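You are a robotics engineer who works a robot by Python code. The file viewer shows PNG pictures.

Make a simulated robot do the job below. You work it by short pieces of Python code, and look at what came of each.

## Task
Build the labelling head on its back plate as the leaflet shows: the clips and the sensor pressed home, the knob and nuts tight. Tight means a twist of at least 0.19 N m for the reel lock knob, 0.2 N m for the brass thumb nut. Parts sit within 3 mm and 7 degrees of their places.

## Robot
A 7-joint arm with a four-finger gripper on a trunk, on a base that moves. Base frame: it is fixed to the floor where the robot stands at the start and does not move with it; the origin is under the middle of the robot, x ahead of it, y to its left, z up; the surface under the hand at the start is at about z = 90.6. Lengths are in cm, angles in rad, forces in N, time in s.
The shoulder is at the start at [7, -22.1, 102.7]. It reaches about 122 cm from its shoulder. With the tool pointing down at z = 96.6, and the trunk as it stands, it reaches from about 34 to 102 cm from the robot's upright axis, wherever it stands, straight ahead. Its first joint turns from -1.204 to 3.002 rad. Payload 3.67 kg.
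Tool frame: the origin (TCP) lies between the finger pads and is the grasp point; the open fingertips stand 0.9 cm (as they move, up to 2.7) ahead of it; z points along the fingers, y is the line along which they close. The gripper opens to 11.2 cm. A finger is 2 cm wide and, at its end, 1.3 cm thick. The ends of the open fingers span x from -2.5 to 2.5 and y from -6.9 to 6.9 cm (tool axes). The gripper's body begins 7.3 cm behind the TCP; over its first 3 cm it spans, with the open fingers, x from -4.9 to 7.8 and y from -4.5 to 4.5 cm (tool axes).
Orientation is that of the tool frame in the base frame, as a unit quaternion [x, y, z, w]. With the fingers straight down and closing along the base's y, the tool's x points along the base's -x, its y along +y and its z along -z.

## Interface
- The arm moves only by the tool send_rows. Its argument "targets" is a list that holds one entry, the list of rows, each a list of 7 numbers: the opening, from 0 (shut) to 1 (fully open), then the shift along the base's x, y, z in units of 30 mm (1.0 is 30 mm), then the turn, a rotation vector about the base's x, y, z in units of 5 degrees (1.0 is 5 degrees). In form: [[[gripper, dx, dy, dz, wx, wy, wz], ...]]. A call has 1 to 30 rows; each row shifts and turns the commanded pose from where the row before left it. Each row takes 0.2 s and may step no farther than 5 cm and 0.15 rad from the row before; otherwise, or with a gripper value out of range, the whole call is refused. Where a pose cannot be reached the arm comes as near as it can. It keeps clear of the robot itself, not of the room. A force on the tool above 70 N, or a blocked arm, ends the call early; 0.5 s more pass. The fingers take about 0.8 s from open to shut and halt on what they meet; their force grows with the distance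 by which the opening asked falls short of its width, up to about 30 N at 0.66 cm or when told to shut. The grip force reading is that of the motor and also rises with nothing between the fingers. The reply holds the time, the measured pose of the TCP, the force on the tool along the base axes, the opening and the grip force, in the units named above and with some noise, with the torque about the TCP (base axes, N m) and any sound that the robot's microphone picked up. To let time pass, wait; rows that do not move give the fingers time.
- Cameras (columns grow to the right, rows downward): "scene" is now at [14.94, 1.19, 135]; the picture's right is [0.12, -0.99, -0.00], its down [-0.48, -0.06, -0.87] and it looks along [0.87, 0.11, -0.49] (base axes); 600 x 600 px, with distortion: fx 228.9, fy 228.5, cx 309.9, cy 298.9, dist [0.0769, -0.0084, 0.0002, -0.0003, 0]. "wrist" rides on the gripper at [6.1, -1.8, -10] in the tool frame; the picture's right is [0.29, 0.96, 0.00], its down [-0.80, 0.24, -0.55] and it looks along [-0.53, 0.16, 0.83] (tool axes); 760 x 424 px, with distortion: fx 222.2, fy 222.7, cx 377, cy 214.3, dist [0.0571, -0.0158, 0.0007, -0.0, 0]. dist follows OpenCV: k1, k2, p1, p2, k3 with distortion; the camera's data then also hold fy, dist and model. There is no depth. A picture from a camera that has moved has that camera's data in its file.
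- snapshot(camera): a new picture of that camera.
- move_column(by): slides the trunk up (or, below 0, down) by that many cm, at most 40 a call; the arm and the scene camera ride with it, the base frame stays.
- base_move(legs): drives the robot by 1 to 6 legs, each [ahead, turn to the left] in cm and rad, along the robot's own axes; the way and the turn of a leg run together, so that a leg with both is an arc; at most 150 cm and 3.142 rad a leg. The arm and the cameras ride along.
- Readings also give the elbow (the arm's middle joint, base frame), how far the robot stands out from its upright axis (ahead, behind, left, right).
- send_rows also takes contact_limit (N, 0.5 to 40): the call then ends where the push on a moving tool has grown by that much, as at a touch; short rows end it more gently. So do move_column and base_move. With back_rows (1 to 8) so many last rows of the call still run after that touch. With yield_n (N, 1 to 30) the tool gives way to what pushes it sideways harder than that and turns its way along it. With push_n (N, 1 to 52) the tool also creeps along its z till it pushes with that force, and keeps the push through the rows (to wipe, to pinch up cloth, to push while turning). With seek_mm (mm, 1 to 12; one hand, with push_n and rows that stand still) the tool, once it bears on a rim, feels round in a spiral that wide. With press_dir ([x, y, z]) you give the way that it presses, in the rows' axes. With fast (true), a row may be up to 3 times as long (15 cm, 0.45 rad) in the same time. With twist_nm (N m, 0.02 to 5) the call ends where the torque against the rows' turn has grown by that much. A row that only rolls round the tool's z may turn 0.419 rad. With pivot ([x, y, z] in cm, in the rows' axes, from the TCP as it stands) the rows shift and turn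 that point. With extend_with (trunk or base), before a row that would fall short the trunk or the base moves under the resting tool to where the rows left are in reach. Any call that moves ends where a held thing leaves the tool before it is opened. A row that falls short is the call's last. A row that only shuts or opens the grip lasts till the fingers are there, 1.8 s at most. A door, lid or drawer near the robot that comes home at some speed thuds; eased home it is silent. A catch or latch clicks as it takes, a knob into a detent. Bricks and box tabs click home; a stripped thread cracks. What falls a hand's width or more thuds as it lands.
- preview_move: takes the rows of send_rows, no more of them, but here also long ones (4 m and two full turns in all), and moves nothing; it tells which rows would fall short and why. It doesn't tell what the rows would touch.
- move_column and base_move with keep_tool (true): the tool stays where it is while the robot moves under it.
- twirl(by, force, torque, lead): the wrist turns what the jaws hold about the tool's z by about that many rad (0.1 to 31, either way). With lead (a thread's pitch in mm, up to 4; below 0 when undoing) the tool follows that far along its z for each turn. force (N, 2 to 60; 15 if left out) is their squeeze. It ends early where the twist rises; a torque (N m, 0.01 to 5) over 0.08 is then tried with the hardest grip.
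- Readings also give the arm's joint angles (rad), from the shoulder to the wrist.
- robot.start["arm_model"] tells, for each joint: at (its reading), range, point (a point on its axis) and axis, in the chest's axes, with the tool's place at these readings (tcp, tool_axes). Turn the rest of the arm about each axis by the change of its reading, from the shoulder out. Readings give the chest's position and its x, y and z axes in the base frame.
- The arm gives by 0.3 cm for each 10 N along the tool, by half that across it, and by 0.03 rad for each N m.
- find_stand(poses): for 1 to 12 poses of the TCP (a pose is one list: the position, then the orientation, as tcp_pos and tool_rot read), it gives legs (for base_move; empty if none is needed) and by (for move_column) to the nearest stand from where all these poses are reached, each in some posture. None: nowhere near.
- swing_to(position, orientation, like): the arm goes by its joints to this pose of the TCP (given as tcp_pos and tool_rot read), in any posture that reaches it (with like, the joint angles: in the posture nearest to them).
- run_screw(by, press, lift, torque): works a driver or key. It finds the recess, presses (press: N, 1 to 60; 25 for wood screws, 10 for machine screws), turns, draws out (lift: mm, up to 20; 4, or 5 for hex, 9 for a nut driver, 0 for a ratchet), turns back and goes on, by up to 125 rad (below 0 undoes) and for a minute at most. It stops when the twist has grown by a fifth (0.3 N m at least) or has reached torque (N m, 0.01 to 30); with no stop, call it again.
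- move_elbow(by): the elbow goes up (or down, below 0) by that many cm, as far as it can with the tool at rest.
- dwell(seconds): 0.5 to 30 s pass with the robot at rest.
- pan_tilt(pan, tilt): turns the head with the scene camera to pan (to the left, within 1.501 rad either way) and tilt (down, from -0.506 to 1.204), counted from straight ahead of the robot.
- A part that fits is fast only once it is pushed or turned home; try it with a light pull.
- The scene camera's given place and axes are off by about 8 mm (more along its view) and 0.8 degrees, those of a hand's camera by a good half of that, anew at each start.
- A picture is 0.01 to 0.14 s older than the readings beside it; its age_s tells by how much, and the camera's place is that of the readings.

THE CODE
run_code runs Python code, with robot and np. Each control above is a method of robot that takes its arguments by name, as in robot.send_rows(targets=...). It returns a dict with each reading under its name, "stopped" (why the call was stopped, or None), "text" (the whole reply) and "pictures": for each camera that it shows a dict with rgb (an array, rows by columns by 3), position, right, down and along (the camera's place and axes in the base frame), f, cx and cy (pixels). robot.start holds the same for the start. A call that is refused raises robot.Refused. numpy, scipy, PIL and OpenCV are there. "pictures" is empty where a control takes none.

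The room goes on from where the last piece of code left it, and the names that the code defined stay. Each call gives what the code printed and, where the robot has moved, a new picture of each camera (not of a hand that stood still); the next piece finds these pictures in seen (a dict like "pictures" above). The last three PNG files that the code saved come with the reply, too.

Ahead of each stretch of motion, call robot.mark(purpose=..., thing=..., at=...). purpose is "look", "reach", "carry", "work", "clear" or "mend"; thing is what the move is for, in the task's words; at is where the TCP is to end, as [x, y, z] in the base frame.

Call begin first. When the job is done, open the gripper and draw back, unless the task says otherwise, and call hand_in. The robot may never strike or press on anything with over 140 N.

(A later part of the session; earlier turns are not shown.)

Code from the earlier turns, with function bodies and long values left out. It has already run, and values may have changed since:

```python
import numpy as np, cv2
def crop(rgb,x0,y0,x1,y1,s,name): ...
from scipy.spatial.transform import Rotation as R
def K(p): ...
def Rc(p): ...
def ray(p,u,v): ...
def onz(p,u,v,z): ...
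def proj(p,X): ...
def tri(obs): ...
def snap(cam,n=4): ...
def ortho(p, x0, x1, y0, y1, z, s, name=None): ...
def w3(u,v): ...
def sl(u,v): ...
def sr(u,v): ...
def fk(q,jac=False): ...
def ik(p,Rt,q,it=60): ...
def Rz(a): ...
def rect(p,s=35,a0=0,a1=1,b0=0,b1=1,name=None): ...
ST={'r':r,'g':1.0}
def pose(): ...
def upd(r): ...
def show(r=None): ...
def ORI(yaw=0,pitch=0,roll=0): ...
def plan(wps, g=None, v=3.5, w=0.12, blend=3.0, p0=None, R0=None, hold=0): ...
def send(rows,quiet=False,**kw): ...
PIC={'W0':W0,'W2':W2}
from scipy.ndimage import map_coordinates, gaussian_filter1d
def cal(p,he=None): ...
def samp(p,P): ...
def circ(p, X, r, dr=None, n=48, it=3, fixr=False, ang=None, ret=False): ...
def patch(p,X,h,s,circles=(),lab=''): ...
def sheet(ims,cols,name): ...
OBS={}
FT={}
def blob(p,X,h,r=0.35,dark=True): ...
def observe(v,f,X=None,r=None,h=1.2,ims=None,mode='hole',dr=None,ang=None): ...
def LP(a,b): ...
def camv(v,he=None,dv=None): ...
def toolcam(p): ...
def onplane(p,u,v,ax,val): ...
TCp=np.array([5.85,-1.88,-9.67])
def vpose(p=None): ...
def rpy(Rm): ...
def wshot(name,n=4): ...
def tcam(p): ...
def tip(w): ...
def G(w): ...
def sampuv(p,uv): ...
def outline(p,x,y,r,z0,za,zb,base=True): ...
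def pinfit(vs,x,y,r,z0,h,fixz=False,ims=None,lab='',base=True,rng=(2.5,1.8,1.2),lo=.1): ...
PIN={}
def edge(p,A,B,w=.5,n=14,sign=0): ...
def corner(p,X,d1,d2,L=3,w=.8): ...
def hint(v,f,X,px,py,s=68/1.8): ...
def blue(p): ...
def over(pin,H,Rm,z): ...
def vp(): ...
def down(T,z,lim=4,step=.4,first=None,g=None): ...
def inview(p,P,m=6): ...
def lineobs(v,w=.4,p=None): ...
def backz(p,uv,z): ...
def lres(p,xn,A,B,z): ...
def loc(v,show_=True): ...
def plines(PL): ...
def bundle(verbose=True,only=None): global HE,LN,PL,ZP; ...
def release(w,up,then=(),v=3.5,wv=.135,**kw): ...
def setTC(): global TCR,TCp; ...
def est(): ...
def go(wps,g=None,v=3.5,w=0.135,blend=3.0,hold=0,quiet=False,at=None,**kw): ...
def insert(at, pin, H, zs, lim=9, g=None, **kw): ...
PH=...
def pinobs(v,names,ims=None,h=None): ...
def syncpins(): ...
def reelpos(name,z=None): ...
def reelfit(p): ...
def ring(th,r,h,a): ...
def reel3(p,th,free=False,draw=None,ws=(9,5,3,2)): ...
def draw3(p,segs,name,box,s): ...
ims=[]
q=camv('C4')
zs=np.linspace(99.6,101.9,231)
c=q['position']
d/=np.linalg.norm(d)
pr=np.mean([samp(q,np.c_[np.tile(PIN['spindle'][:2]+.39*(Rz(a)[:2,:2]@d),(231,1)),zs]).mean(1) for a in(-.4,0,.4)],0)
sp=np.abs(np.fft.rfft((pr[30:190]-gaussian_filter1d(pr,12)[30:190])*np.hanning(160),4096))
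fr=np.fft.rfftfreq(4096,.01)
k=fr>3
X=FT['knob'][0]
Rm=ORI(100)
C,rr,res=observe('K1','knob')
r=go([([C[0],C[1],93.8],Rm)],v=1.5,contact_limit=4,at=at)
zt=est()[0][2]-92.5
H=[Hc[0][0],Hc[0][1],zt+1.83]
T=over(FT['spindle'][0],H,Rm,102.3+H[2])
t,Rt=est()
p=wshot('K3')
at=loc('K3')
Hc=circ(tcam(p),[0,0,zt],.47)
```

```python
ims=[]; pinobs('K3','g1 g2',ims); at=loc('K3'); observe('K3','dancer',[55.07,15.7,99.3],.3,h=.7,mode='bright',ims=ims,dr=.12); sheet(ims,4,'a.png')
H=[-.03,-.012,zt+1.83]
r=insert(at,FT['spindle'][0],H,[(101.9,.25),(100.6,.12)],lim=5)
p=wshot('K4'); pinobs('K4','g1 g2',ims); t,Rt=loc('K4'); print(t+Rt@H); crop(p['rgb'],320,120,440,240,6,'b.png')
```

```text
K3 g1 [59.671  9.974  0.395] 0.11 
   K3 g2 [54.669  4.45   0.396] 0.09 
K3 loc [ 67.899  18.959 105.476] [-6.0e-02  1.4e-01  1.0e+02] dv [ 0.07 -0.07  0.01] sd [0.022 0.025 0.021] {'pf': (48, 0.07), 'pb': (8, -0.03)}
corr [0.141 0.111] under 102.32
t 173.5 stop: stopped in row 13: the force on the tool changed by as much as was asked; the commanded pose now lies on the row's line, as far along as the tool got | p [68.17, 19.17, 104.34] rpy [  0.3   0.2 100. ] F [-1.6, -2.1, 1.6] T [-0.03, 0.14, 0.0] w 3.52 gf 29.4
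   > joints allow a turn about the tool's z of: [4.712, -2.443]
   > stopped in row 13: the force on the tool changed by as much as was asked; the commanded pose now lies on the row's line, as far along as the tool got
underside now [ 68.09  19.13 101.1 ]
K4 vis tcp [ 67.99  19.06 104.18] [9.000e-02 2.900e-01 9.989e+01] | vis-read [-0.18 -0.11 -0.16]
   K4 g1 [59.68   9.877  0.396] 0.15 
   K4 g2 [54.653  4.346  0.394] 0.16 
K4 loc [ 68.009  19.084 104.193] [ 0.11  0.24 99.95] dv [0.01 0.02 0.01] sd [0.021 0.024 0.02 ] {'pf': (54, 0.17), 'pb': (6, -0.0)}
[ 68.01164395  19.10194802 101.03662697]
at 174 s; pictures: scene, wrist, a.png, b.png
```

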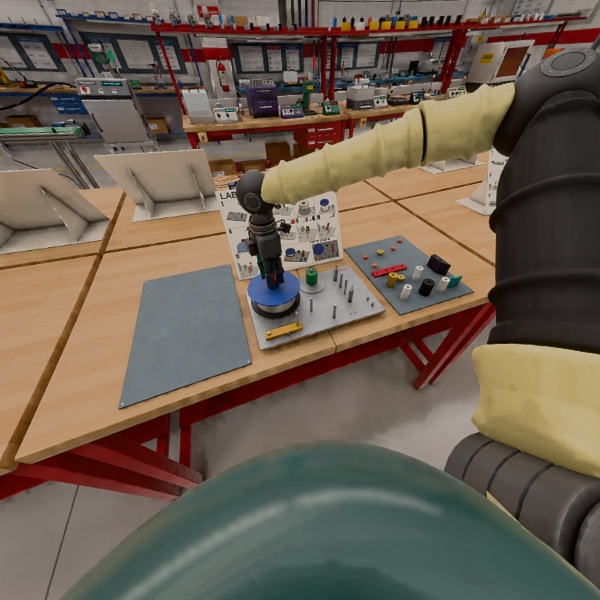

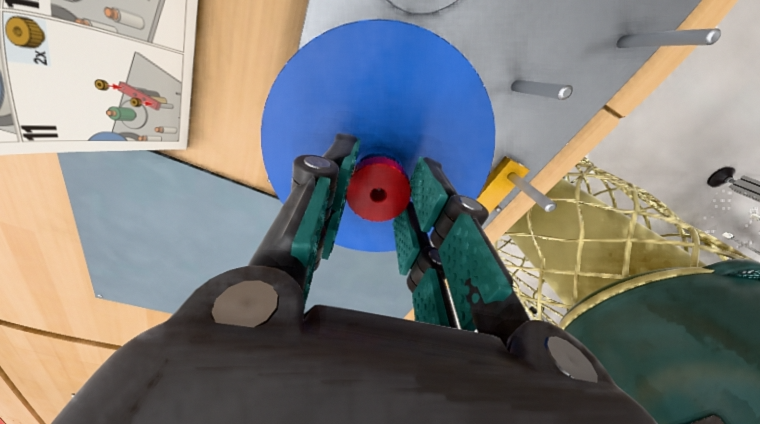

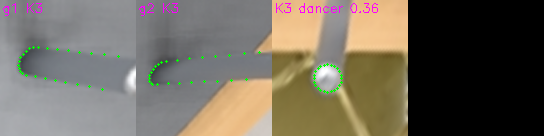

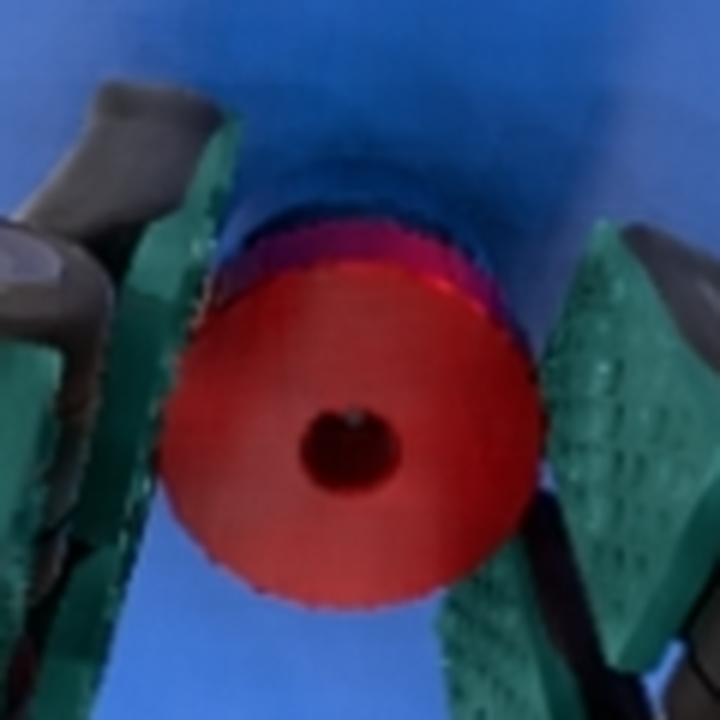

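```python
robot.mark(purpose='work',thing='reel lock knob',at=[68.05,19.1,103.65])
def rollrows(a,step=.35,g=None):
    g=ST['g'] if g is None else g; n=int(np.ceil(abs(a)/step)); z=pose()[1][:,2]; z=np.array([0,0,-1.])
    return [[g,0,0,0,*[float(x) for x in z*np.degrees(a/n)/5]]]*n
r=send(rollrows(4.2),push_n=4,twist_nm=.15)
p=wshot('K5'); t,Rt=loc('K5'); print(circ(p,[68.05,19.1,99.0],8,dr=.4,ang=(rpy(Rt)[2]+100,rpy(Rt)[2]+260)),circ(tcam(p),[0,0,zt],.47))
```

```text
t 177.0 stop: None | p [67.99, 19.17, 104.04] rpy [   0.     0.5 -141.1] F [-3.5, -0.9, 6.1] T [-0.02, 0.06, 0.01] w 3.52 gf 29.8
   > joints allow a turn about the tool's z of: [0.524, -6.283]
K5 vis tcp [ 68.15  19.12 104.07] [ 5.0000e-02  4.4000e-01 -1.4105e+02] | vis-read [ 0.16 -0.05  0.03]
K5 loc [ 68.151  19.04  104.273] [ 5.0000e-02  4.1000e-01 -1.4083e+02] dv [ 0.   -0.08  0.2 ] sd [0.026 0.022 0.029] {'pf': (20, 0.14), 'pl': (32, -0.01), 'pb': (62, 0.16)}
(array([68.10478587, 19.07232289, 99.        ]), np.float64(7.978503933802757), np.float64(0.005098962687076991)) (array([ 0.021072  , -0.01832553,  1.32598008]), np.float64(0.4498973943364692), np.float64(0.014272134997729252))
at 177 s; pictures: scene, wrist
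```

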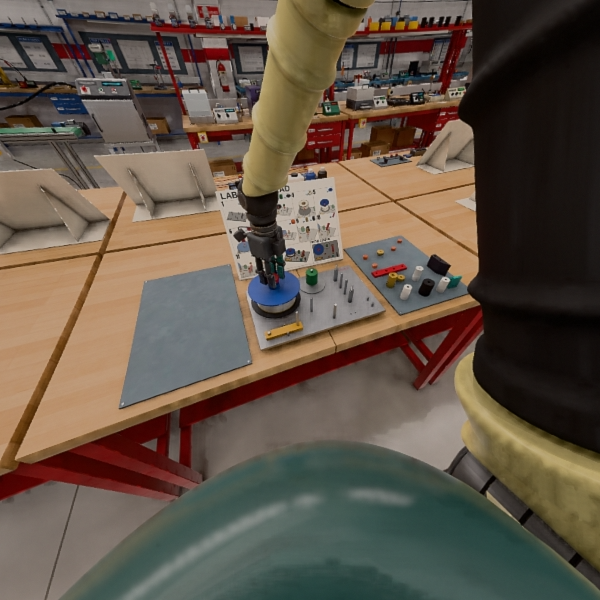

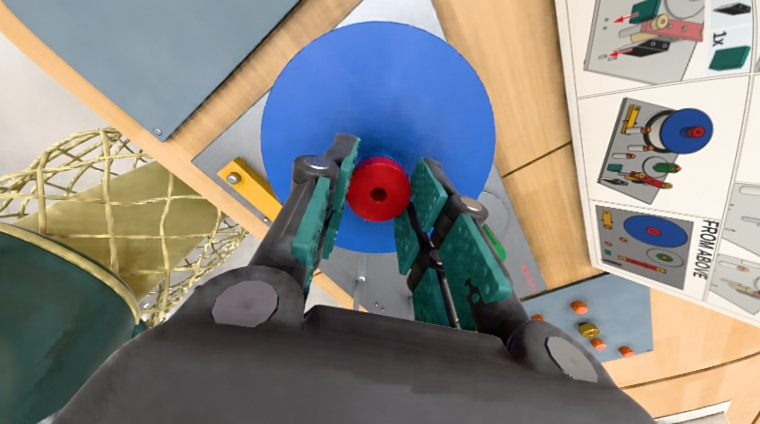

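```python
def gauge(nm):
    t=tcam(PIC[nm]); z=5.2
    for k in range(3):
        c=circ(t,[0,0,z],7.98,dr=.5,ang=(-75,75)); z=TCp[2]+(z-TCp[2])*7.98/c[1]
    print(nm,'blue disc in tool',c[0].round(3),round(z,3)); return z
for nm in('K3','K4','K5'): gauge(nm)
r=upd(robot.twirl(by=31,force=15,torque=.3,lead=1.25)); show(); ST['g']=G(r['width'])
p=wshot('K6'); gauge('K6'); crop(p['rgb'],320,120,440,240,6,'a.png')
```

```text
K3 blue disc in tool [-0.135 -0.133  6.452] 6.452
K4 blue disc in tool [-0.036 -0.019  5.194] 5.194
K5 blue disc in tool [-1.060e-01  2.000e-03  5.108e+00] 5.108
t 244.8 stop: None | p [67.96, 19.28, 103.81] rpy [   0.8    1.2 -152.4] F [-0.6, 0.0, 1.0] T [0.0, 0.0, 0.03] w 5.22 gf 0.1
   > mean force: [0.19, -0.25, -0.4]
   > fingers rolled: 15.882
   > strokes: 6
K6 vis tcp [ 68.04  19.32 103.83] [   0.7     1.14 -152.55] | vis-read [0.08 0.04 0.02]
K6 blue disc in tool [-0.184  0.041  4.899] 4.899
at 245 s; pictures: scene, wrist, a.png
```

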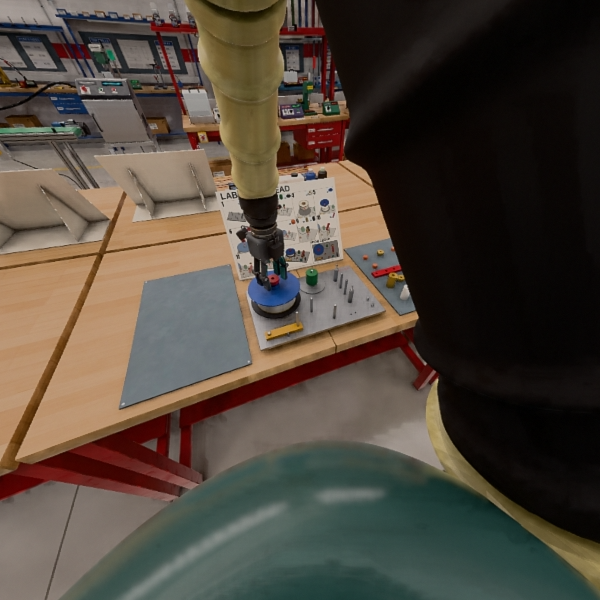

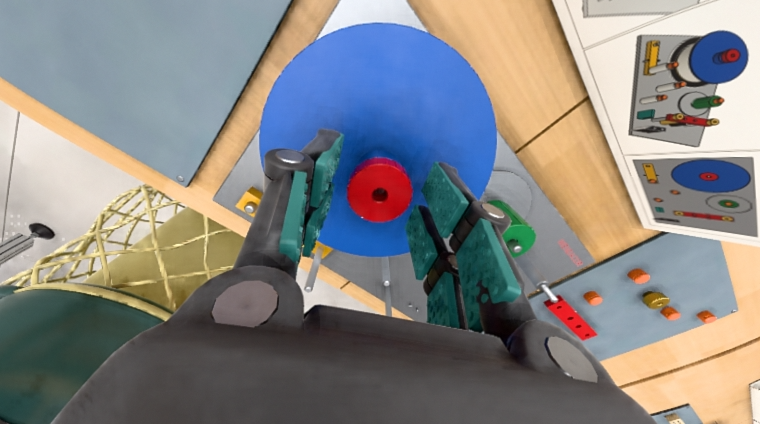

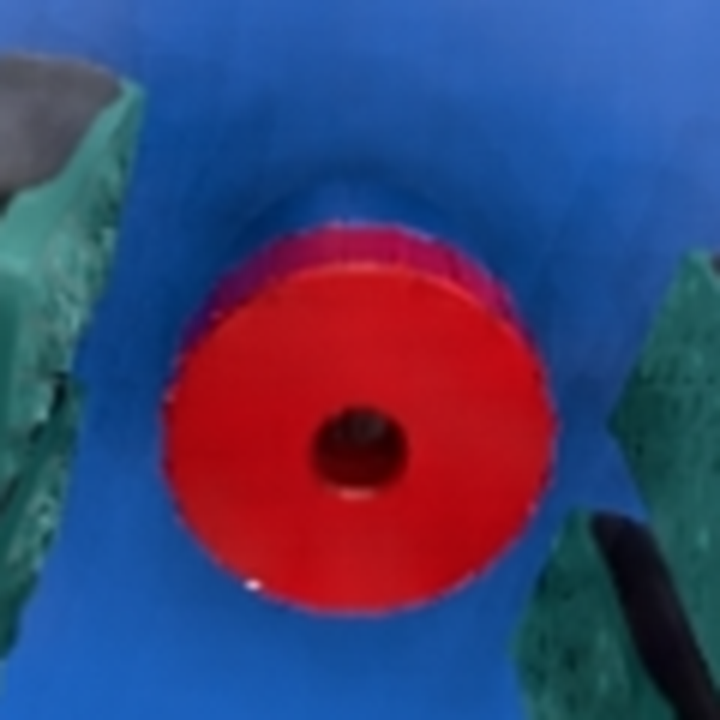

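```python
print(ST['r']['joint angles'], ST['r']['text'])
q=cal(PIC['K6']); t,Rt=PIC['K6']['tcp'],PIC['K6']['Rt']
zb=(t+Rt@[0,0,4.899])[2]; cb=circ(q,[68.05,19.1,zb],7.98,dr=.4,ang=(-152+105,-152+255)); print(cb)
for z in(102.35,102.5,102.65): print(circ(q,[68.1,19.1,z],.47),circ(q,[68.1,19.1,z],1.875,dr=.2,ang=(-152-80,-152+80)))
```

```text
[2.67, -0.253, 0.066, 1.988, 0.309, -0.656, 2.588] clock: 244.8
tcp_pos: [67.96, 19.28, 103.81]
tool_rot: [0.971, 0.238, 0.012, 0.004]
ft_force: [-0.6, 0.0, 1.0]
mean force: [0.19, -0.25, -0.4]
torque: [0.0, 0.0, 0.03]
width: 5.22
grasp_force: 0.1
joint angles: [2.67, -0.253, 0.066, 1.988, 0.309, -0.656, 2.588]
elbow: [34.62, 20.5, 161.24]
trunk travel left (down, up): [-62.7, 21.3]
robot x, y, heading: [1.47, 29.43, -0.012]
stands out: [73.1, 28.0, 30.0, 30.3]
chest position: [1.62, 29.74, 117.89]
chest axes: [[1.0, -0.0073, -0.0001], [0.0073, 1.0, 0.0], [0.0001, 0.0, 1.0]]
head pan, tilt: [-0.351, 0.799]
fingers rolled: 15.882
strokes: 6
(array([68.01131544, 19.14387508, 98.93580965]), np.float64(8.027761142186495), np.float64(0.0054571999111150404))
(array([ 68.07116381,  19.21260233, 102.35      ]), np.float64(0.45370409312887455), np.float64(0.008292051722803978)) (array([ 68.03186026,  19.21140798, 102.35      ]), np.float64(1.8846213263344878), np.float64(0.0071607125223212))
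(array([ 68.12452201,  19.27014317, 102.5       ]), np.float64(0.447815095382929), np.float64(0.00814638209620594)) (array([ 68.08573045,  19.26899749, 102.5       ]), np.float64(1.860111795473208), np.float64(0.0070694252096743515))
(array([ 68.17786918,  19.32768495, 102.65      ]), np.float64(0.44192886787592134), np.float64(0.007979077006313062)) (array([ 68.13963043,  19.32662976, 102.65      ]), np.float64(1.8356248557652792), np.float64(0.006970133446117743))
at 245 s; pictures: none, as the robot has not moved
```

```python
def turnback(T,yaw0,yaw1,g):
    t,Rt=est(); d=np.array(T)-t; rv=np.degrees(R.from_matrix(ORI(yaw0)@Rt.T).as_rotvec())/5
    rows=[[g,*(d/3),*rv]]+rollrows(-np.radians(yaw1-yaw0),.4,g)
    return send([[float(x) for x in a] for a in rows])
turnback([68.05,19.1,103.8],-152.5,40,G(5.2))
p=wshot('K7'); print(circ(tcam(p),[0,0,1.4],1.875,dr=.25))
r=upd(robot.twirl(by=15,force=15,torque=.3,lead=1.25)); show(); ST['g']=G(r['width'])
p=wshot('K8'); gauge('K8'); crop(p['rgb'],320,120,440,240,6,'a.png')
```

```text
t 247.4 stop: None | p [68.07, 18.88, 103.88] rpy [-0.3 -0.1 40.3] F [0.4, 0.2, -0.5] T [0.01, -0.01, -0.01] w 5.22 gf 0.1
   > joints allow a turn about the tool's z of: [3.316, -3.491]
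K7 vis tcp [ 67.97  18.92 103.81] [-0.37 -0.09 40.06] | vis-read [-0.1   0.04 -0.07]
(array([-0.19879584,  0.13404846,  1.4       ]), np.float64(1.859134893009399), np.float64(0.016354031051735718))
t 274.5 stop: the twist at the wrist rose to the torque asked for | p [68.02, 19.12, 103.76] rpy [ 0.1  0.1 -9.5] F [-0.2, 0.1, -0.4] T [-0.02, 0.04, 0.01] w 5.44 gf 0.1
   > mean force: [0.72, -0.34, 0.03]
   > fingers rolled: 4.835
   > strokes: 4
   > stopped: the twist at the wrist rose to the torque asked for
K8 vis tcp [ 67.94  19.11 103.67] [ 0.11  0.12 -9.51] | vis-read [-0.08 -0.01 -0.09]
K8 blue disc in tool [-0.182 -0.041  4.683] 4.683
at 275 s; pictures: scene, wrist, a.png
```

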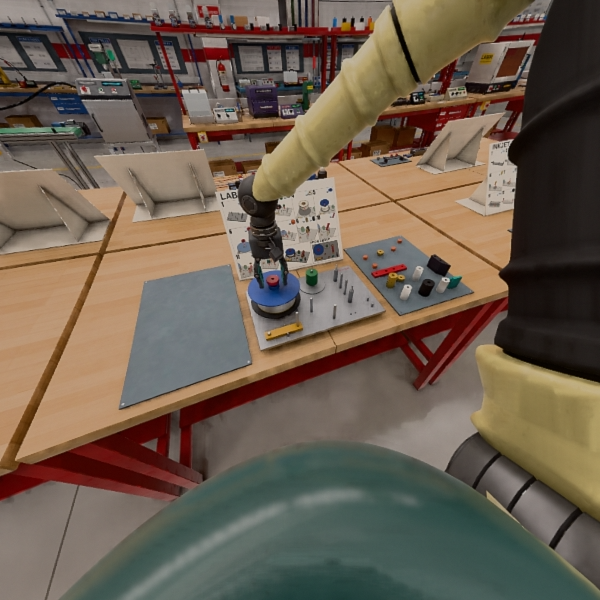

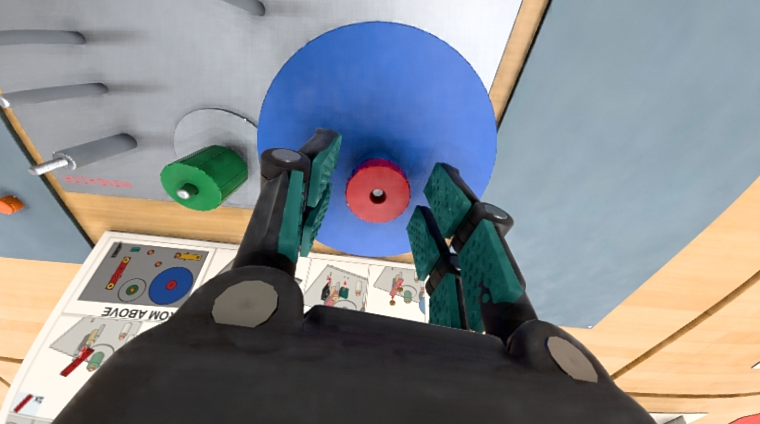

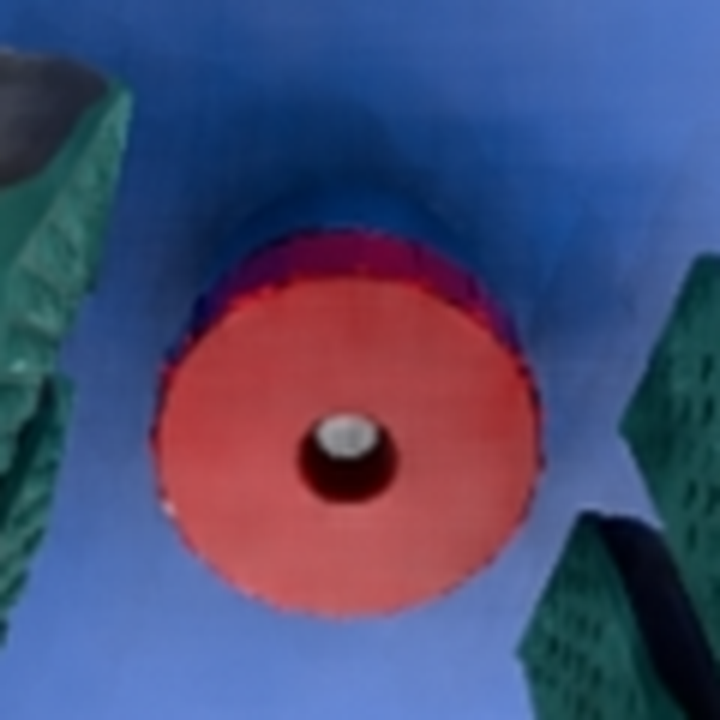

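```python
ims=[]; pinobs('K8','postB rB',ims); observe('K8','take',h=.4,mode='bright',ims=ims,dr=.12); loc('K8')
robot.mark(purpose='clear',thing='reel lock knob',at=[68,19.1,107])
t,Rt=est(); X=FT['wh1'][0]; Rm=ORI(0)
robot.mark(purpose='reach',thing='white guide roller',at=[X[0],X[1],95.9])
go([(t+[0,0,3.5],Rt,G(5.2)),([61,0,107],Rm,G(3.8)),([X[0],X[1]+2,103],Rm,G(3.8)),([X[0],X[1],99.8],Rm,G(3.8))],blend=2)
p=wshot('H1'); C,rr,res=observe('H1','wh1'); print(C,rr,circ(p,C,1.2))
ortho(p,48,72,-48,-14,95.65,40,'a.png')
```

```text
K8 postB [70.506 -3.301  0.683] 0.12 
   K8 rB [66.324 -3.313  0.394] 0.16 
K8 loc [ 67.909  19.155 103.727] [ 0.1   0.12 -9.53] dv [-0.03  0.05  0.06] sd [0.027 0.017 0.016] {'pl': (15, 0.0), 'pb': (19, -0.02), 'pr': (7, 0.05)}
t 279.2 stop: None | p [55.8, -22.12, 99.67] rpy [ 0.  -0.1 -0.2] F [0.6, -0.5, -0.7] T [0.03, -0.01, 0.01] w 3.81 gf 0.1
   > joints allow a turn about the tool's z of: [4.538, -3.316]
H1 vis tcp [ 55.73 -22.16  99.55] [-0.    0.04 -0.24] | vis-read [-0.07 -0.04 -0.12]
[ 55.73033854 -22.07753398  95.60968433] 0.4325728209252456 (array([ 55.76325314, -22.07077879,  95.60968433]), np.float64(1.1476346666164323), np.float64(0.01076969501005387))
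at 279 s; pictures: scene, wrist, a.png
```

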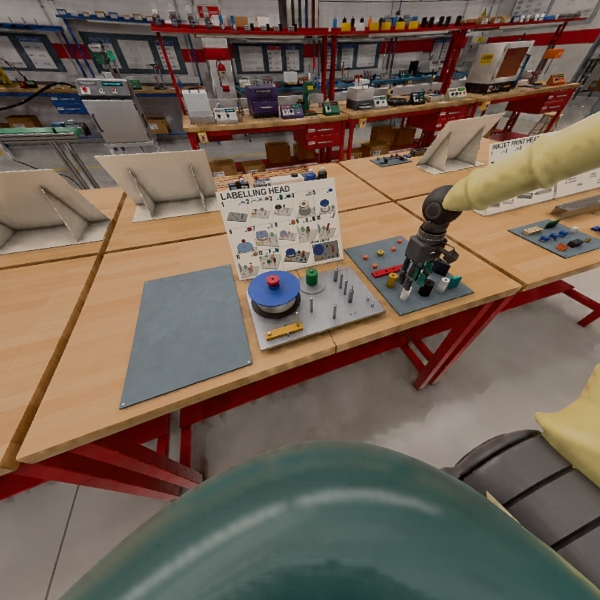

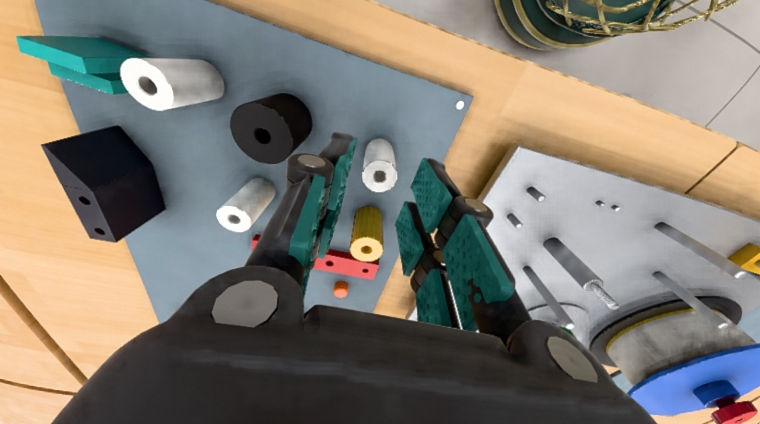

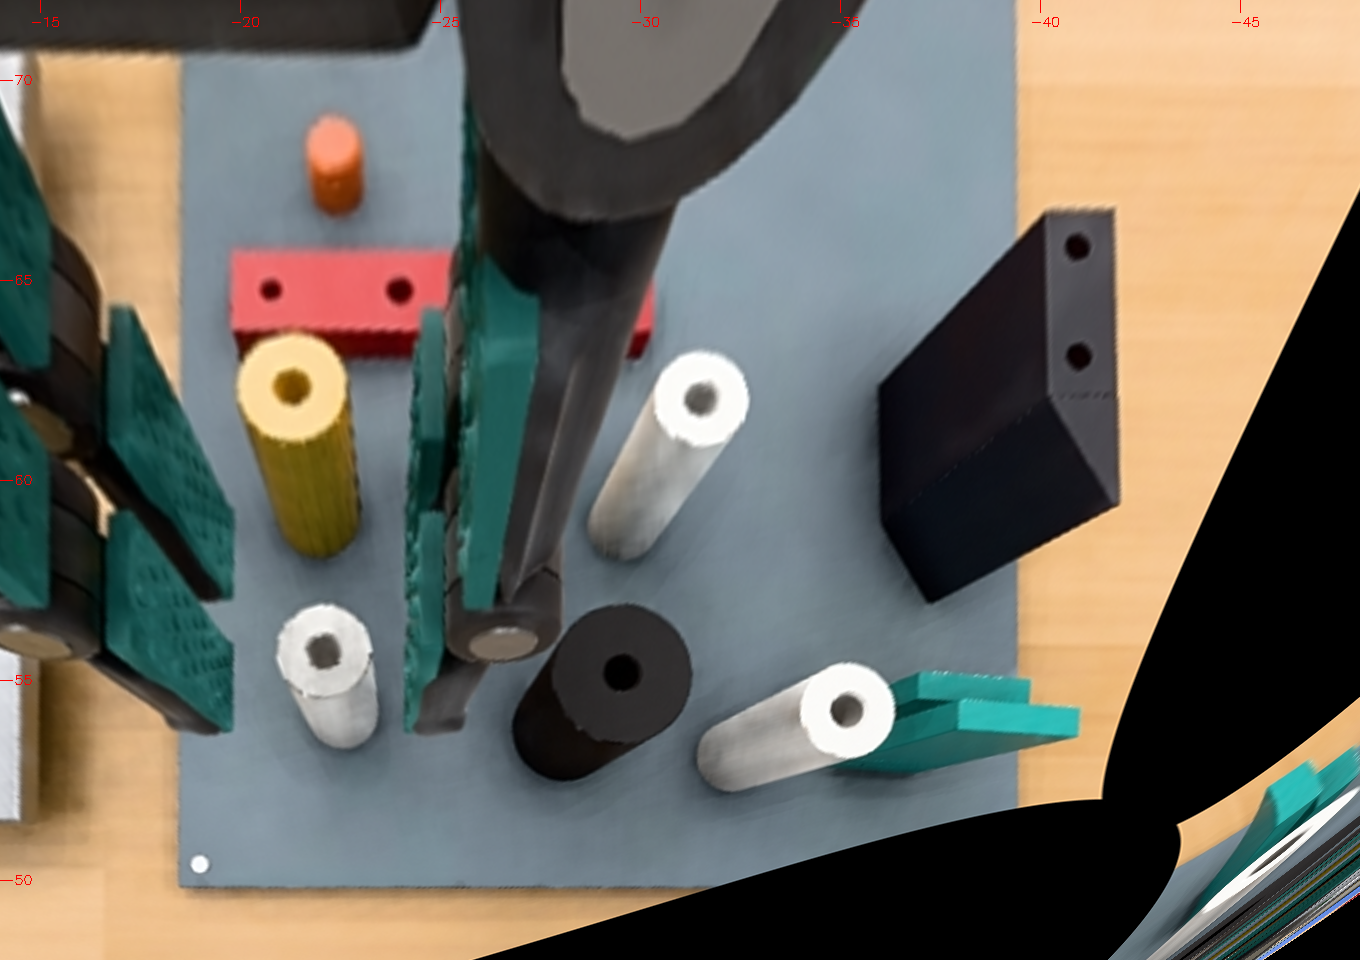

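```python
ims=[]
for f,X,r_ in(('wh3',[54.25,-35.15,95.62],.42),('blk',[55.2,-29.55,95.62],.44)): observe('H1',f,X,r_,h=.5,ims=ims)
for f in('wh2','brass','pe1','pe2'): observe('H1',f,h=.5,ims=ims)
pinobs('H1','peA peB postF g2',ims); loc('H1'); sheet(ims,10,'b.png')
HELD={}
def grab(nm,C,ztop,height,zg,Rm,rh,ro,at=None,v=1.5):
    at=at or (PIC[nm]['tcp'],PIC[nm]['Rt'])
    r=go([([C[0],C[1],zg],Rm)],v=v,contact_limit=4,at=at,quiet=True); assert not r['stopped']
    za=est()[0][2]; send([[0,0,0,0,0,0,0]]); p=wshot(nm+'g'); t,Rt=est(); zt=(t[2]+za+zg)/3-ztop
    a=circ(tcam(p),[0,0,zt],rh,dr=.15) if rh else None; b=circ(tcam(p),[0,0,zt],ro,dr=.2,ang=(-60,60) if rh else None)
    print('  in hand: hole',a,'outer',b); top=(a or b)[0]
    HELD.update(top=top,zt=zt,rh=rh,ro=ro,ax=Rt.T@[0,0,-1],h=height); HELD['H']=top+HELD['ax']*height; print('  H',HELD['H'].round(3))
def recheck(p):
    a=circ(tcam(p),HELD['top'],HELD['rh'] or HELD['ro'],dr=.12); print('  shift in hand',(a[0]-HELD['top']).round(3),round(a[1],3)); return a[0]-HELD['top']
grab('H1',C,95.62,4.95,95.9,Rm,.43,1.15)
X,e=tri([(camv('K3'),*OBS['K3','dancer'])]+[(camv('A1'),*proj(camv('A1'),[55.07,15.7,99.3])[0])]) if False else (None,None)
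ims=[]
for v in('K3','K4'): print(pinfit([v],55.07,15.7,.39,93.42,4,fixz=True,ims=ims,lab='dancer'))
observe('K4','dancer',[55.07,15.7,99.3],.3,h=.7,mode='bright',ims=ims,dr=.12)
for v in('K3','K4'): print([onz(camv(v),*OBS[v,'dancer'],z).round(2) for z in(99.2,99.35)])
sheet(ims,4,'a.png')
```

```text
H1 peA [57.571 -9.077  0.289] 0.07 
   H1 peB [54.793 -9.068  0.284] 0.07 
   H1 postF [59.273 -3.509  0.684] 0.1 
   H1 g2 [54.805  4.218  0.385] 0.12 
H1 loc [ 55.69  -22.005  99.749] [-0.12  0.   -0.22] dv [-0.04  0.16  0.19] sd [0.011 0.015 0.011] {'pf': (67, -0.17)}
t 282.6 stop: None | p [55.82, -21.74, 96.21] rpy [ 0.1 -0.   0.3] F [-0.9, 0.4, 0.8] T [0.02, 0.04, 0.0] w 2.09 gf 29.7
   > mean force: [0.24, 0.05, 0.2]
   > joints allow a turn about the tool's z of: [4.538, -3.491]
H1g vis tcp [ 55.67 -21.85  96.23] [0.01 0.05 0.31] | vis-read [-0.15 -0.11  0.02]
  in hand: hole (array([-0.05923289, -0.01514388,  0.46364183]), np.float64(0.4711537894248361), np.float64(0.004506750595914905)) outer (array([-0.12287291,  0.04695036,  0.46364183]), np.float64(1.2431625756398224), np.float64(0.017311905151603524))
  H [-0.064 -0.016  5.414]
(array([54.86190846, 15.95964963,  0.39548067, 93.42      ]), np.float64(0.08644812713809745))
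(array([54.855227  , 15.94882749,  0.3929084 , 93.42      ]), np.float64(0.10701804943456286))
[array([54.74, 15.96, 99.2 ]), array([54.89, 15.93, 99.35])]
[array([54.7 , 16.06, 99.2 ]), array([54.86, 16.04, 99.35])]
at 283 s; pictures: scene, wrist, b.png, a.png
```

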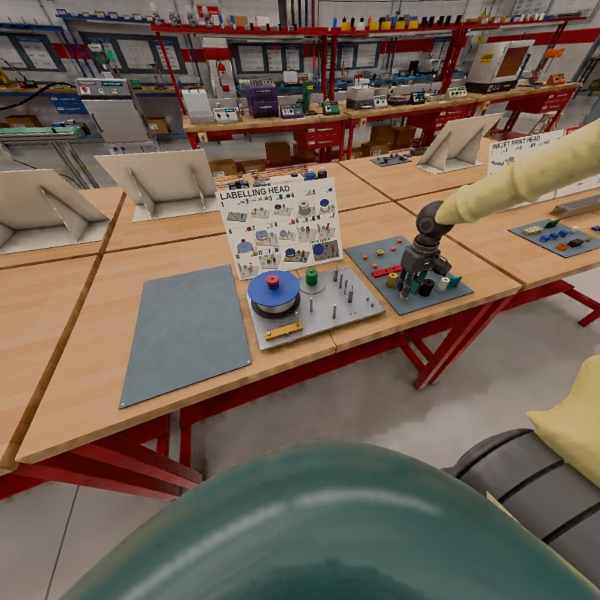

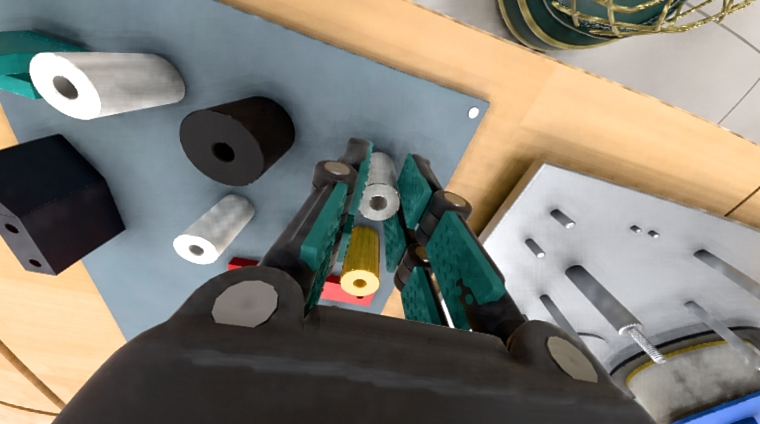

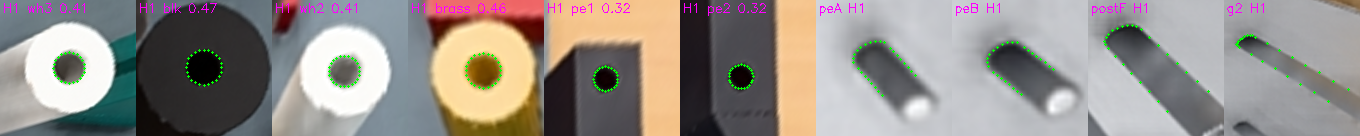

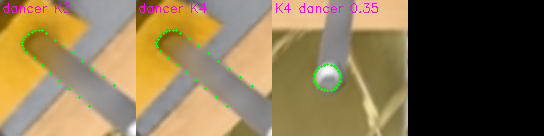

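```python
pinobs('H1g','peA peB postF g2'); t,Rt=loc('H1g')
def sethold(nm,zt,w=.5):
    a=circ(tcam(PIC[nm]),[HELD['top'][0],HELD['top'][1],zt],HELD['rh'] or HELD['ro'],dr=.15)[0]
    d=(a-TCp)/(a-TCp)[2]; a=a+d*w*(-.055-a[0])/d[0]; HELD['top']=a; HELD['H']=a+HELD['ax']*HELD['h']; print('  top',a.round(3),'H',HELD['H'].round(3))
sethold('H1g',t[2]-FT['wh1'][0][2])
PIN['dancer']=np.array([54.87,15.95,.39,93.42]); PH['dancer']=4
robot.mark(purpose='carry',thing='white guide roller',at=[54.9,15.95,98.9])
H=HELD['H']; T=over(PIN['dancer'],H,Rm,99.9+H[2]); t,Rt=est()
go([(t+[0,0,7],Rm),([55.3,-12,101.3+H[2]],Rm),(T+[0,0,1.3],Rm),(T,Rm)],blend=2,hold=1)
p=wshot('H2'); ims=[]; pinobs('H2','g1 g2',ims); at=loc('H2'); recheck(p); sheet(ims,4,'a.png')
```

```text
H1g peA [57.605 -8.835  0.291] 0.08 
   H1g peB [54.771 -8.823  0.29 ] 0.09 
   H1g postF [59.318 -3.179  0.693] 0.08 
   H1g g2 [54.768  4.621  0.392] 0.1 
H1g loc [ 55.715 -21.741  96.187] [0.01 0.06 0.29] dv [ 0.05  0.11 -0.05] sd [0.02  0.033 0.036] {'pf': (48, -0.16)}
  top [-0.09  -0.006  0.517] H [-0.094 -0.007  5.467]
t 286.0 stop: None | p [55.01, 16.05, 105.48] rpy [ 0.1 -0.2 -0.2] F [-0.1, 0.3, -1.0] T [-0.01, -0.02, -0.01] w 2.09 gf 29.6
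   > joints allow a turn about the tool's z of: [2.443, -4.363]
H2 vis tcp [ 54.86  16.08 105.25] [ 0.03 -0.32 -0.17] | vis-read [-0.15  0.03 -0.23]
   H2 g1 [59.803  9.911  0.378] 0.15 
   H2 g2 [54.825  4.428  0.389] 0.1 
H2 loc [ 54.815  16.076 105.369] [ 0.05 -0.24 -0.17] dv [-0.04 -0.01  0.12] sd [0.017 0.023 0.018] {'pf': (97, -0.0), 'pl': (20, 0.05), 'pb': (12, -0.33), 'pr': (54, -0.02)}
  shift in hand [-0.006  0.004  0.   ] 0.469
at 286 s; pictures: scene, wrist, a.png
```

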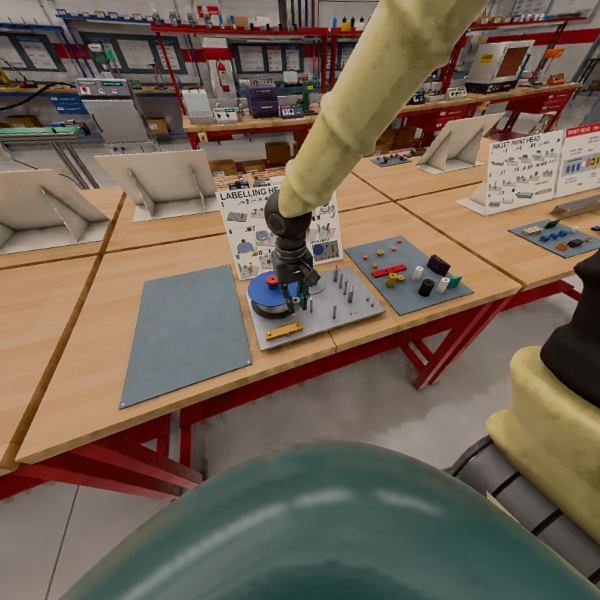

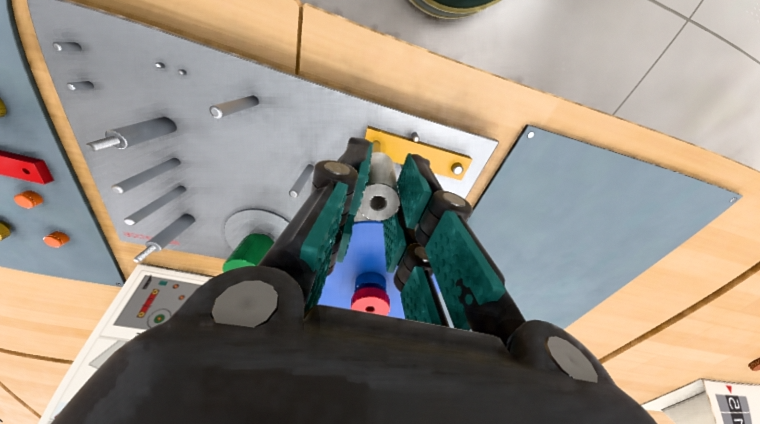

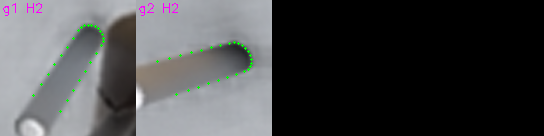

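```python
ims=[]; print(pinfit(['H2'],54.87,15.95,.39,93.42,1.2,fixz=True,ims=ims,lab='dancer')); pinobs('H2','postF rF rB postB peA peB',ims); at=loc('H2'); sheet(ims,8,'a.png')
r=insert(at,PIN['dancer'],H,[(98.8,.2),(94.0,.5),(93.35,.2)],lim=8)
p=wshot('H3'); crop(p['rgb'],320,120,440,240,6,'b.png')
```

```text
(array([55.12567233, 15.95072646,  0.41497715, 93.42      ]), np.float64(0.11286812598354928))
   H2 postF [59.298 -3.327  0.689] 0.14 
   H2 rF [63.047 -3.336  0.389] 0.09 
   H2 rB [66.329 -3.351  0.384] 0.13 
   H2 postB [70.519 -3.341  0.684] 0.08 
   H2 peA [57.603 -8.959  0.297] 0.16 
   H2 peB [54.796 -8.947  0.299] 0.12 
H2 loc [ 54.813  16.079 105.376] [ 0.04 -0.22 -0.18] dv [-0.05 -0.    0.12] sd [0.017 0.02  0.016] {'pf': (96, -0.07), 'pl': (20, 0.03), 'pb': (12, -0.31), 'pr': (57, -0.1)}
corr [-0.059 -0.125] under 99.91
t 287.4 stop: stopped in row 4: the force on the tool changed by as much as was asked; the commanded pose now lies on the row's line, as far along as the tool got | p [54.84, 15.91, 105.11] rpy [ 0.1 -0.3 -0.1] F [-0.2, 0.1, 0.7] T [0.04, 0.03, -0.03] w 2.09 gf 29.8
   > joints allow a turn about the tool's z of: [2.443, -4.363]
   > stopped in row 4: the force on the tool changed by as much as was asked; the commanded pose now lies on the row's line, as far along as the tool got
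underside now [54.91 15.88 99.6 ]
H3 vis tcp [ 54.73  15.86 105.02] [-0.   -0.34 -0.17] | vis-read [-0.11 -0.05 -0.09]
at 287 s; pictures: scene, wrist, a.png, b.png
```

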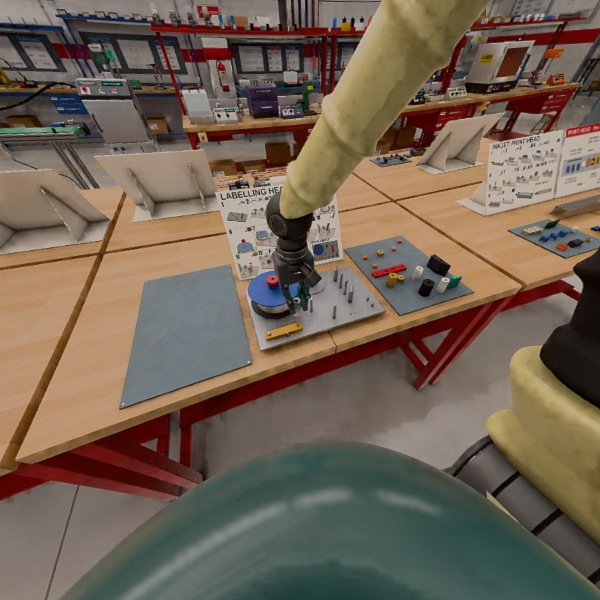

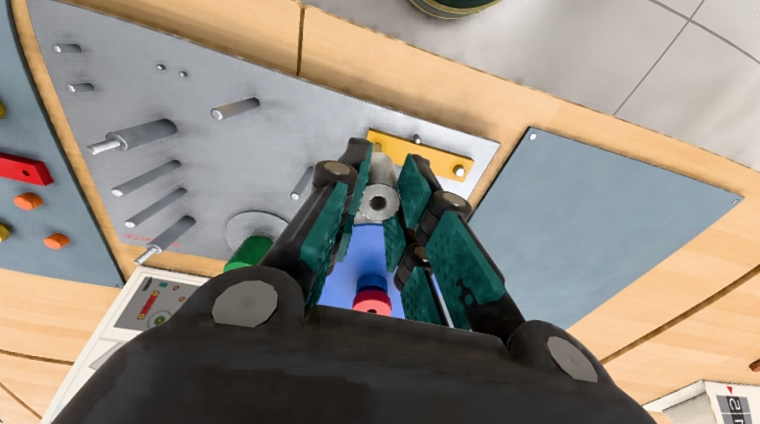

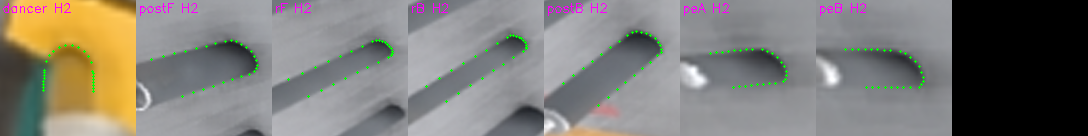

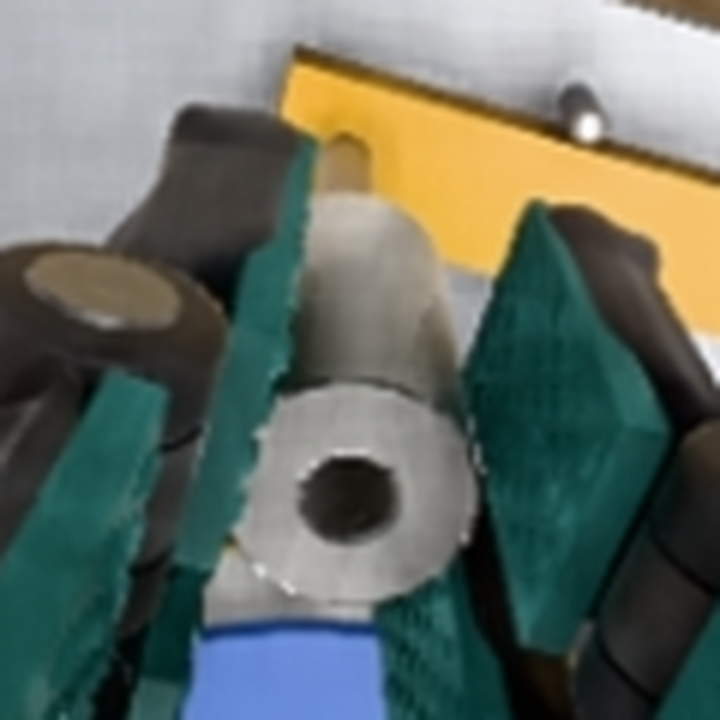

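```python
pinobs('H3','g1 g2 postF rF'); at=loc('H3'); ims=[]
th,e=pinfit(['K3','K4','H2','H3'],55.07,15.93,.39,93.6,1.2,ims=ims,lab='dancer'); print(th,e); sheet(ims,4,'a.png')
q=camv('H3'); print(edge(q,[53.9,15,th[3]],[53.9,24,th[3]],.25)); recheck(PIC['H3'])
PIN['dancer']=th
r=insert(at,PIN['dancer'],H,[(99.0,.2),(94.2,.5),(93.55,.2)],lim=8)
p=wshot('H4'); crop(p['rgb'],320,120,440,240,6,'b.png')
```

```text
H3 g1 [59.763  9.855  0.387] 0.32 REJECT
   H3 g2 [54.782  4.365  0.39 ] 0.12 
   H3 postF [59.26  -3.302  0.683] 0.09 
   H3 rF [62.998 -3.318  0.386] 0.12 
H3 loc [ 54.724  15.906 105.148] [ 0.03 -0.29 -0.16] dv [-0.01  0.05  0.13] sd [0.018 0.022 0.016] {'pf': (98, -0.04), 'pl': (17, 0.06), 'pr': (51, -0.13)}
[55.03272122 15.92869694  0.39613293 93.66839462] 0.13212462037660794
(array([53.8541616 , 15.        , 93.66839462]), array([53.84621335, 24.        , 93.66839462]))
  shift in hand [-0.008 -0.003  0.   ] 0.468
corr [0.187 0.026] under 99.68
t 291.4 stop: None | p [55.05, 15.97, 99.13] rpy [ 0.1 -0.2 -0.1] F [0.5, -0.3, 5.7] T [0.03, 0.01, 0.04] w 2.09 gf 30.0
   > joints allow a turn about the tool's z of: [2.443, -4.363]
underside now [55.16 15.98 93.7 ]
H4 vis tcp [55.05 16.01 99.2 ] [ 0.02 -0.18 -0.12] | vis-read [0.   0.04 0.07]
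at 291 s; pictures: scene, wrist, a.png, b.png
```

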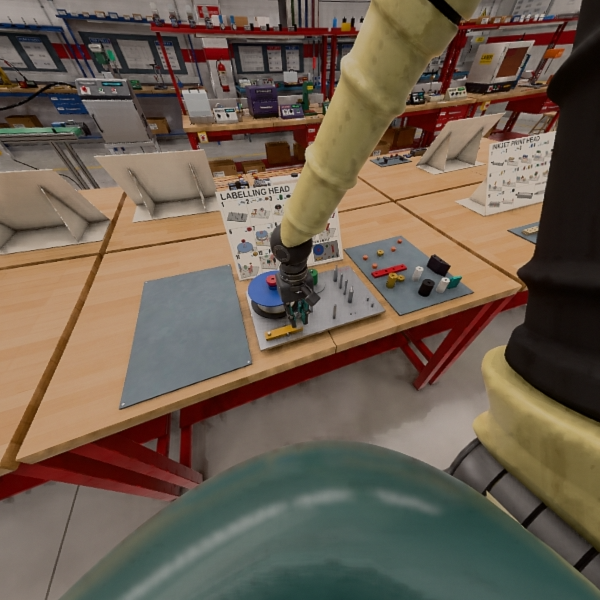

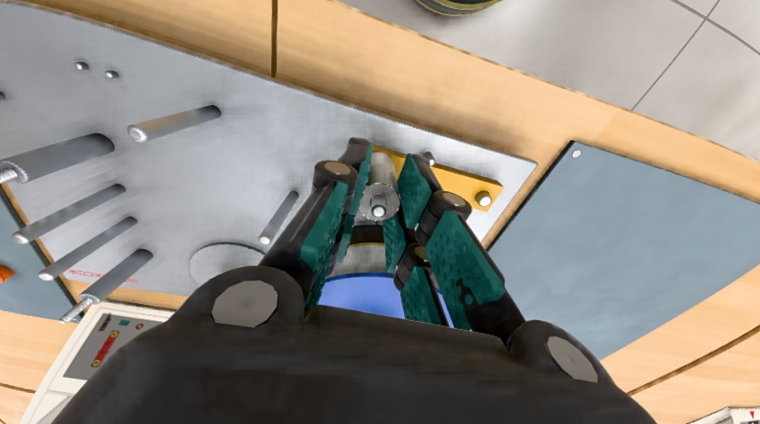

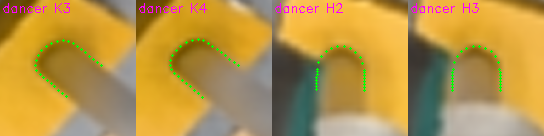

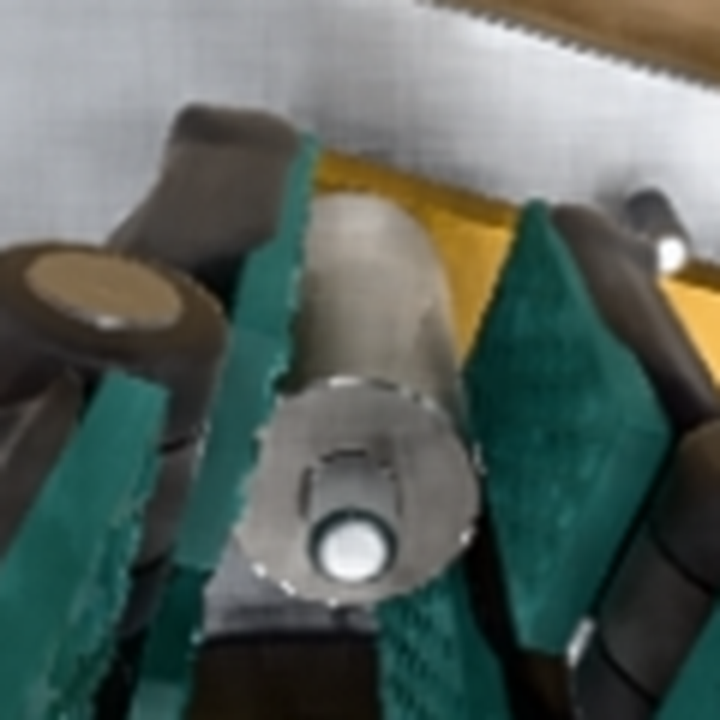

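```python
pinobs('H4','g2 postF rF rB'); loc('H4'); observe('H4','dancer',[55.08,15.93,99.55],.3,h=.4,mode='bright',dr=.12)
print(onz(camv('H4'),*OBS['H4','dancer'],99.55),circ(camv('H4'),[55.08,15.93,98.62],1.2,dr=.15,ang=(-60,60)))
OBS.pop(('K3','dancer'));OBS.pop(('K4','dancer'))
bundle(only=[f for f in FT if f[:2]=='b_']+'spindle take g1 g2 wh2 wh3 blk brass'.split()); syncpins()
for f in('wh3','blk'): observe('H1g',f,h=.5)
for f in('wh3','blk'): FT[f]=(np.mean([onz(camv(v),*OBS[v,f],95.65) for v in('H1','H1g')],0),FT[f][1]); print(f,FT[f][0])
def fetch(nm,f,thing,yaw,zg,wopen,via,rel,up,hover=None):
    X=FT[f][0]; Rm=ORI(yaw); hz=hover or X[2]+4.0
    send([[G(rel),0,0,0,0,0,0]],quiet=True); t,Rt=est()
    robot.mark(purpose='reach',thing=thing,at=[float(X[0]),float(X[1]),zg])
    go([(t+[0,0,up],Rt,G(rel))]+[(np.array(v_,float),Rm,G(wopen)) for v_ in via]+[([X[0],X[1],hz+2.5],Rm,G(wopen)),([X[0],X[1],hz],Rm,G(wopen))],blend=min(2,up/2))
    return wshot(nm),Rm
robot.mark(purpose='clear',thing='white guide roller',at=[55,16,104])
p,Rm=fetch('I1','wh2','white guide roller',35,95.9,3.8,[[57,0,105.5],[61,-24,104]],3.6,5); C,rr,res=observe('I1','wh2',h=.6); print(C,rr,res)
```

```text
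H4 g2 [54.926  4.436  0.392] 0.1 
   H4 postF [59.438 -3.282  0.692] 0.15 
   H4 rF [63.197 -3.285  0.39 ] 0.12 
   H4 rB [66.456 -3.275  0.388] 0.11 
H4 loc [54.95  15.901 99.194] [ 0.11 -0.13 -0.1 ] dv [-0.1  -0.11 -0.01] sd [0.011 0.016 0.012] {'pf': (86, -0.03), 'pl': (22, -0.01), 'pb': (19, 0.21), 'pr': (21, -0.22)}
[55.02087847 15.90861568 99.55      ] (array([55.13220487, 15.90440727, 98.62      ]), np.float64(1.1106024459685189), np.float64(0.017694189657875947))
HE deg [ 0.06 -0.23  0.41] +- [0.03 0.03 0.03] cm [0.014 0.128 0.101] +- [0.02  0.059 0.08 ] PL [64.259  7.943 12.379 19.894  0.    92.241]
TC [ 5.858 -1.816 -9.959] by mount [ 6.013 -1.829 -9.853]
dv rms [0.03  0.03  0.071] [0.047 0.063 0.062]
brass [ 62.48 -21.12  95.47] [0.03 0.03 0.1 ] 5
wh2 [ 62.15 -31.5   95.5 ] [0.04 0.04 0.11] 3
g1 [59.76  9.93 98.17] [0.03 0.04 0.11] 3
g2 [54.74  4.42 98.15] [0.03 0.03 0.11] 3
spindle [ 68.05  19.13 101.56] [0.02 0.02 0.1 ] 6
b_postB [70.46 -3.3  92.31] [0.02 0.03 0.1 ] 10
b_rB [66.26 -3.3  92.3 ] [0.02 0.03 0.1 ] 10
b_take [71.24  5.41 92.35] [0.04 0.04 0.11] 3
b_rF [63.   -3.31 92.3 ] [0.03 0.04 0.11] 4
b_g1 [59.73  9.92 92.35] [0.02 0.02 0.11] 5
b_g2 [54.75  4.41 92.36] [0.02 0.02 0.1 ] 10
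b_peA [57.55 -8.9  92.34] [0.03 0.03 0.1 ] 5
b_peB [54.75 -8.89 92.34] [0.03 0.03 0.1 ] 5
b_spindle [68.04 19.11 92.34] [0.03 0.02 0.11] 4
b_postF [59.25 -3.28 92.32] [0.02 0.02 0.1 ] 6
take [71.29  5.42 99.  ] [0.02 0.02 0.1 ] 7
wh3 [ 54.18494668 -35.09133777  95.65      ]
blk [ 55.14976956 -29.46231505  95.65      ]
t 296.6 stop: None | p [62.19, -31.56, 99.29] rpy [ 0.1 -0.  35.2] F [-0.5, -0.1, -0.4] T [-0.01, -0.01, -0.01] w 3.74 gf 0.1
   > joints allow a turn about the tool's z of: [5.061, -2.618]
I1 vis tcp [ 62.1  -31.57  99.23] [ 3.000e-02 -1.400e-01  3.516e+01] | vis-read [-0.09 -0.01 -0.06]
[ 62.2247955  -31.4901532   95.50101181] 0.44785813597116 0.015479128259044822
at 297 s; pictures: scene, wrist
```

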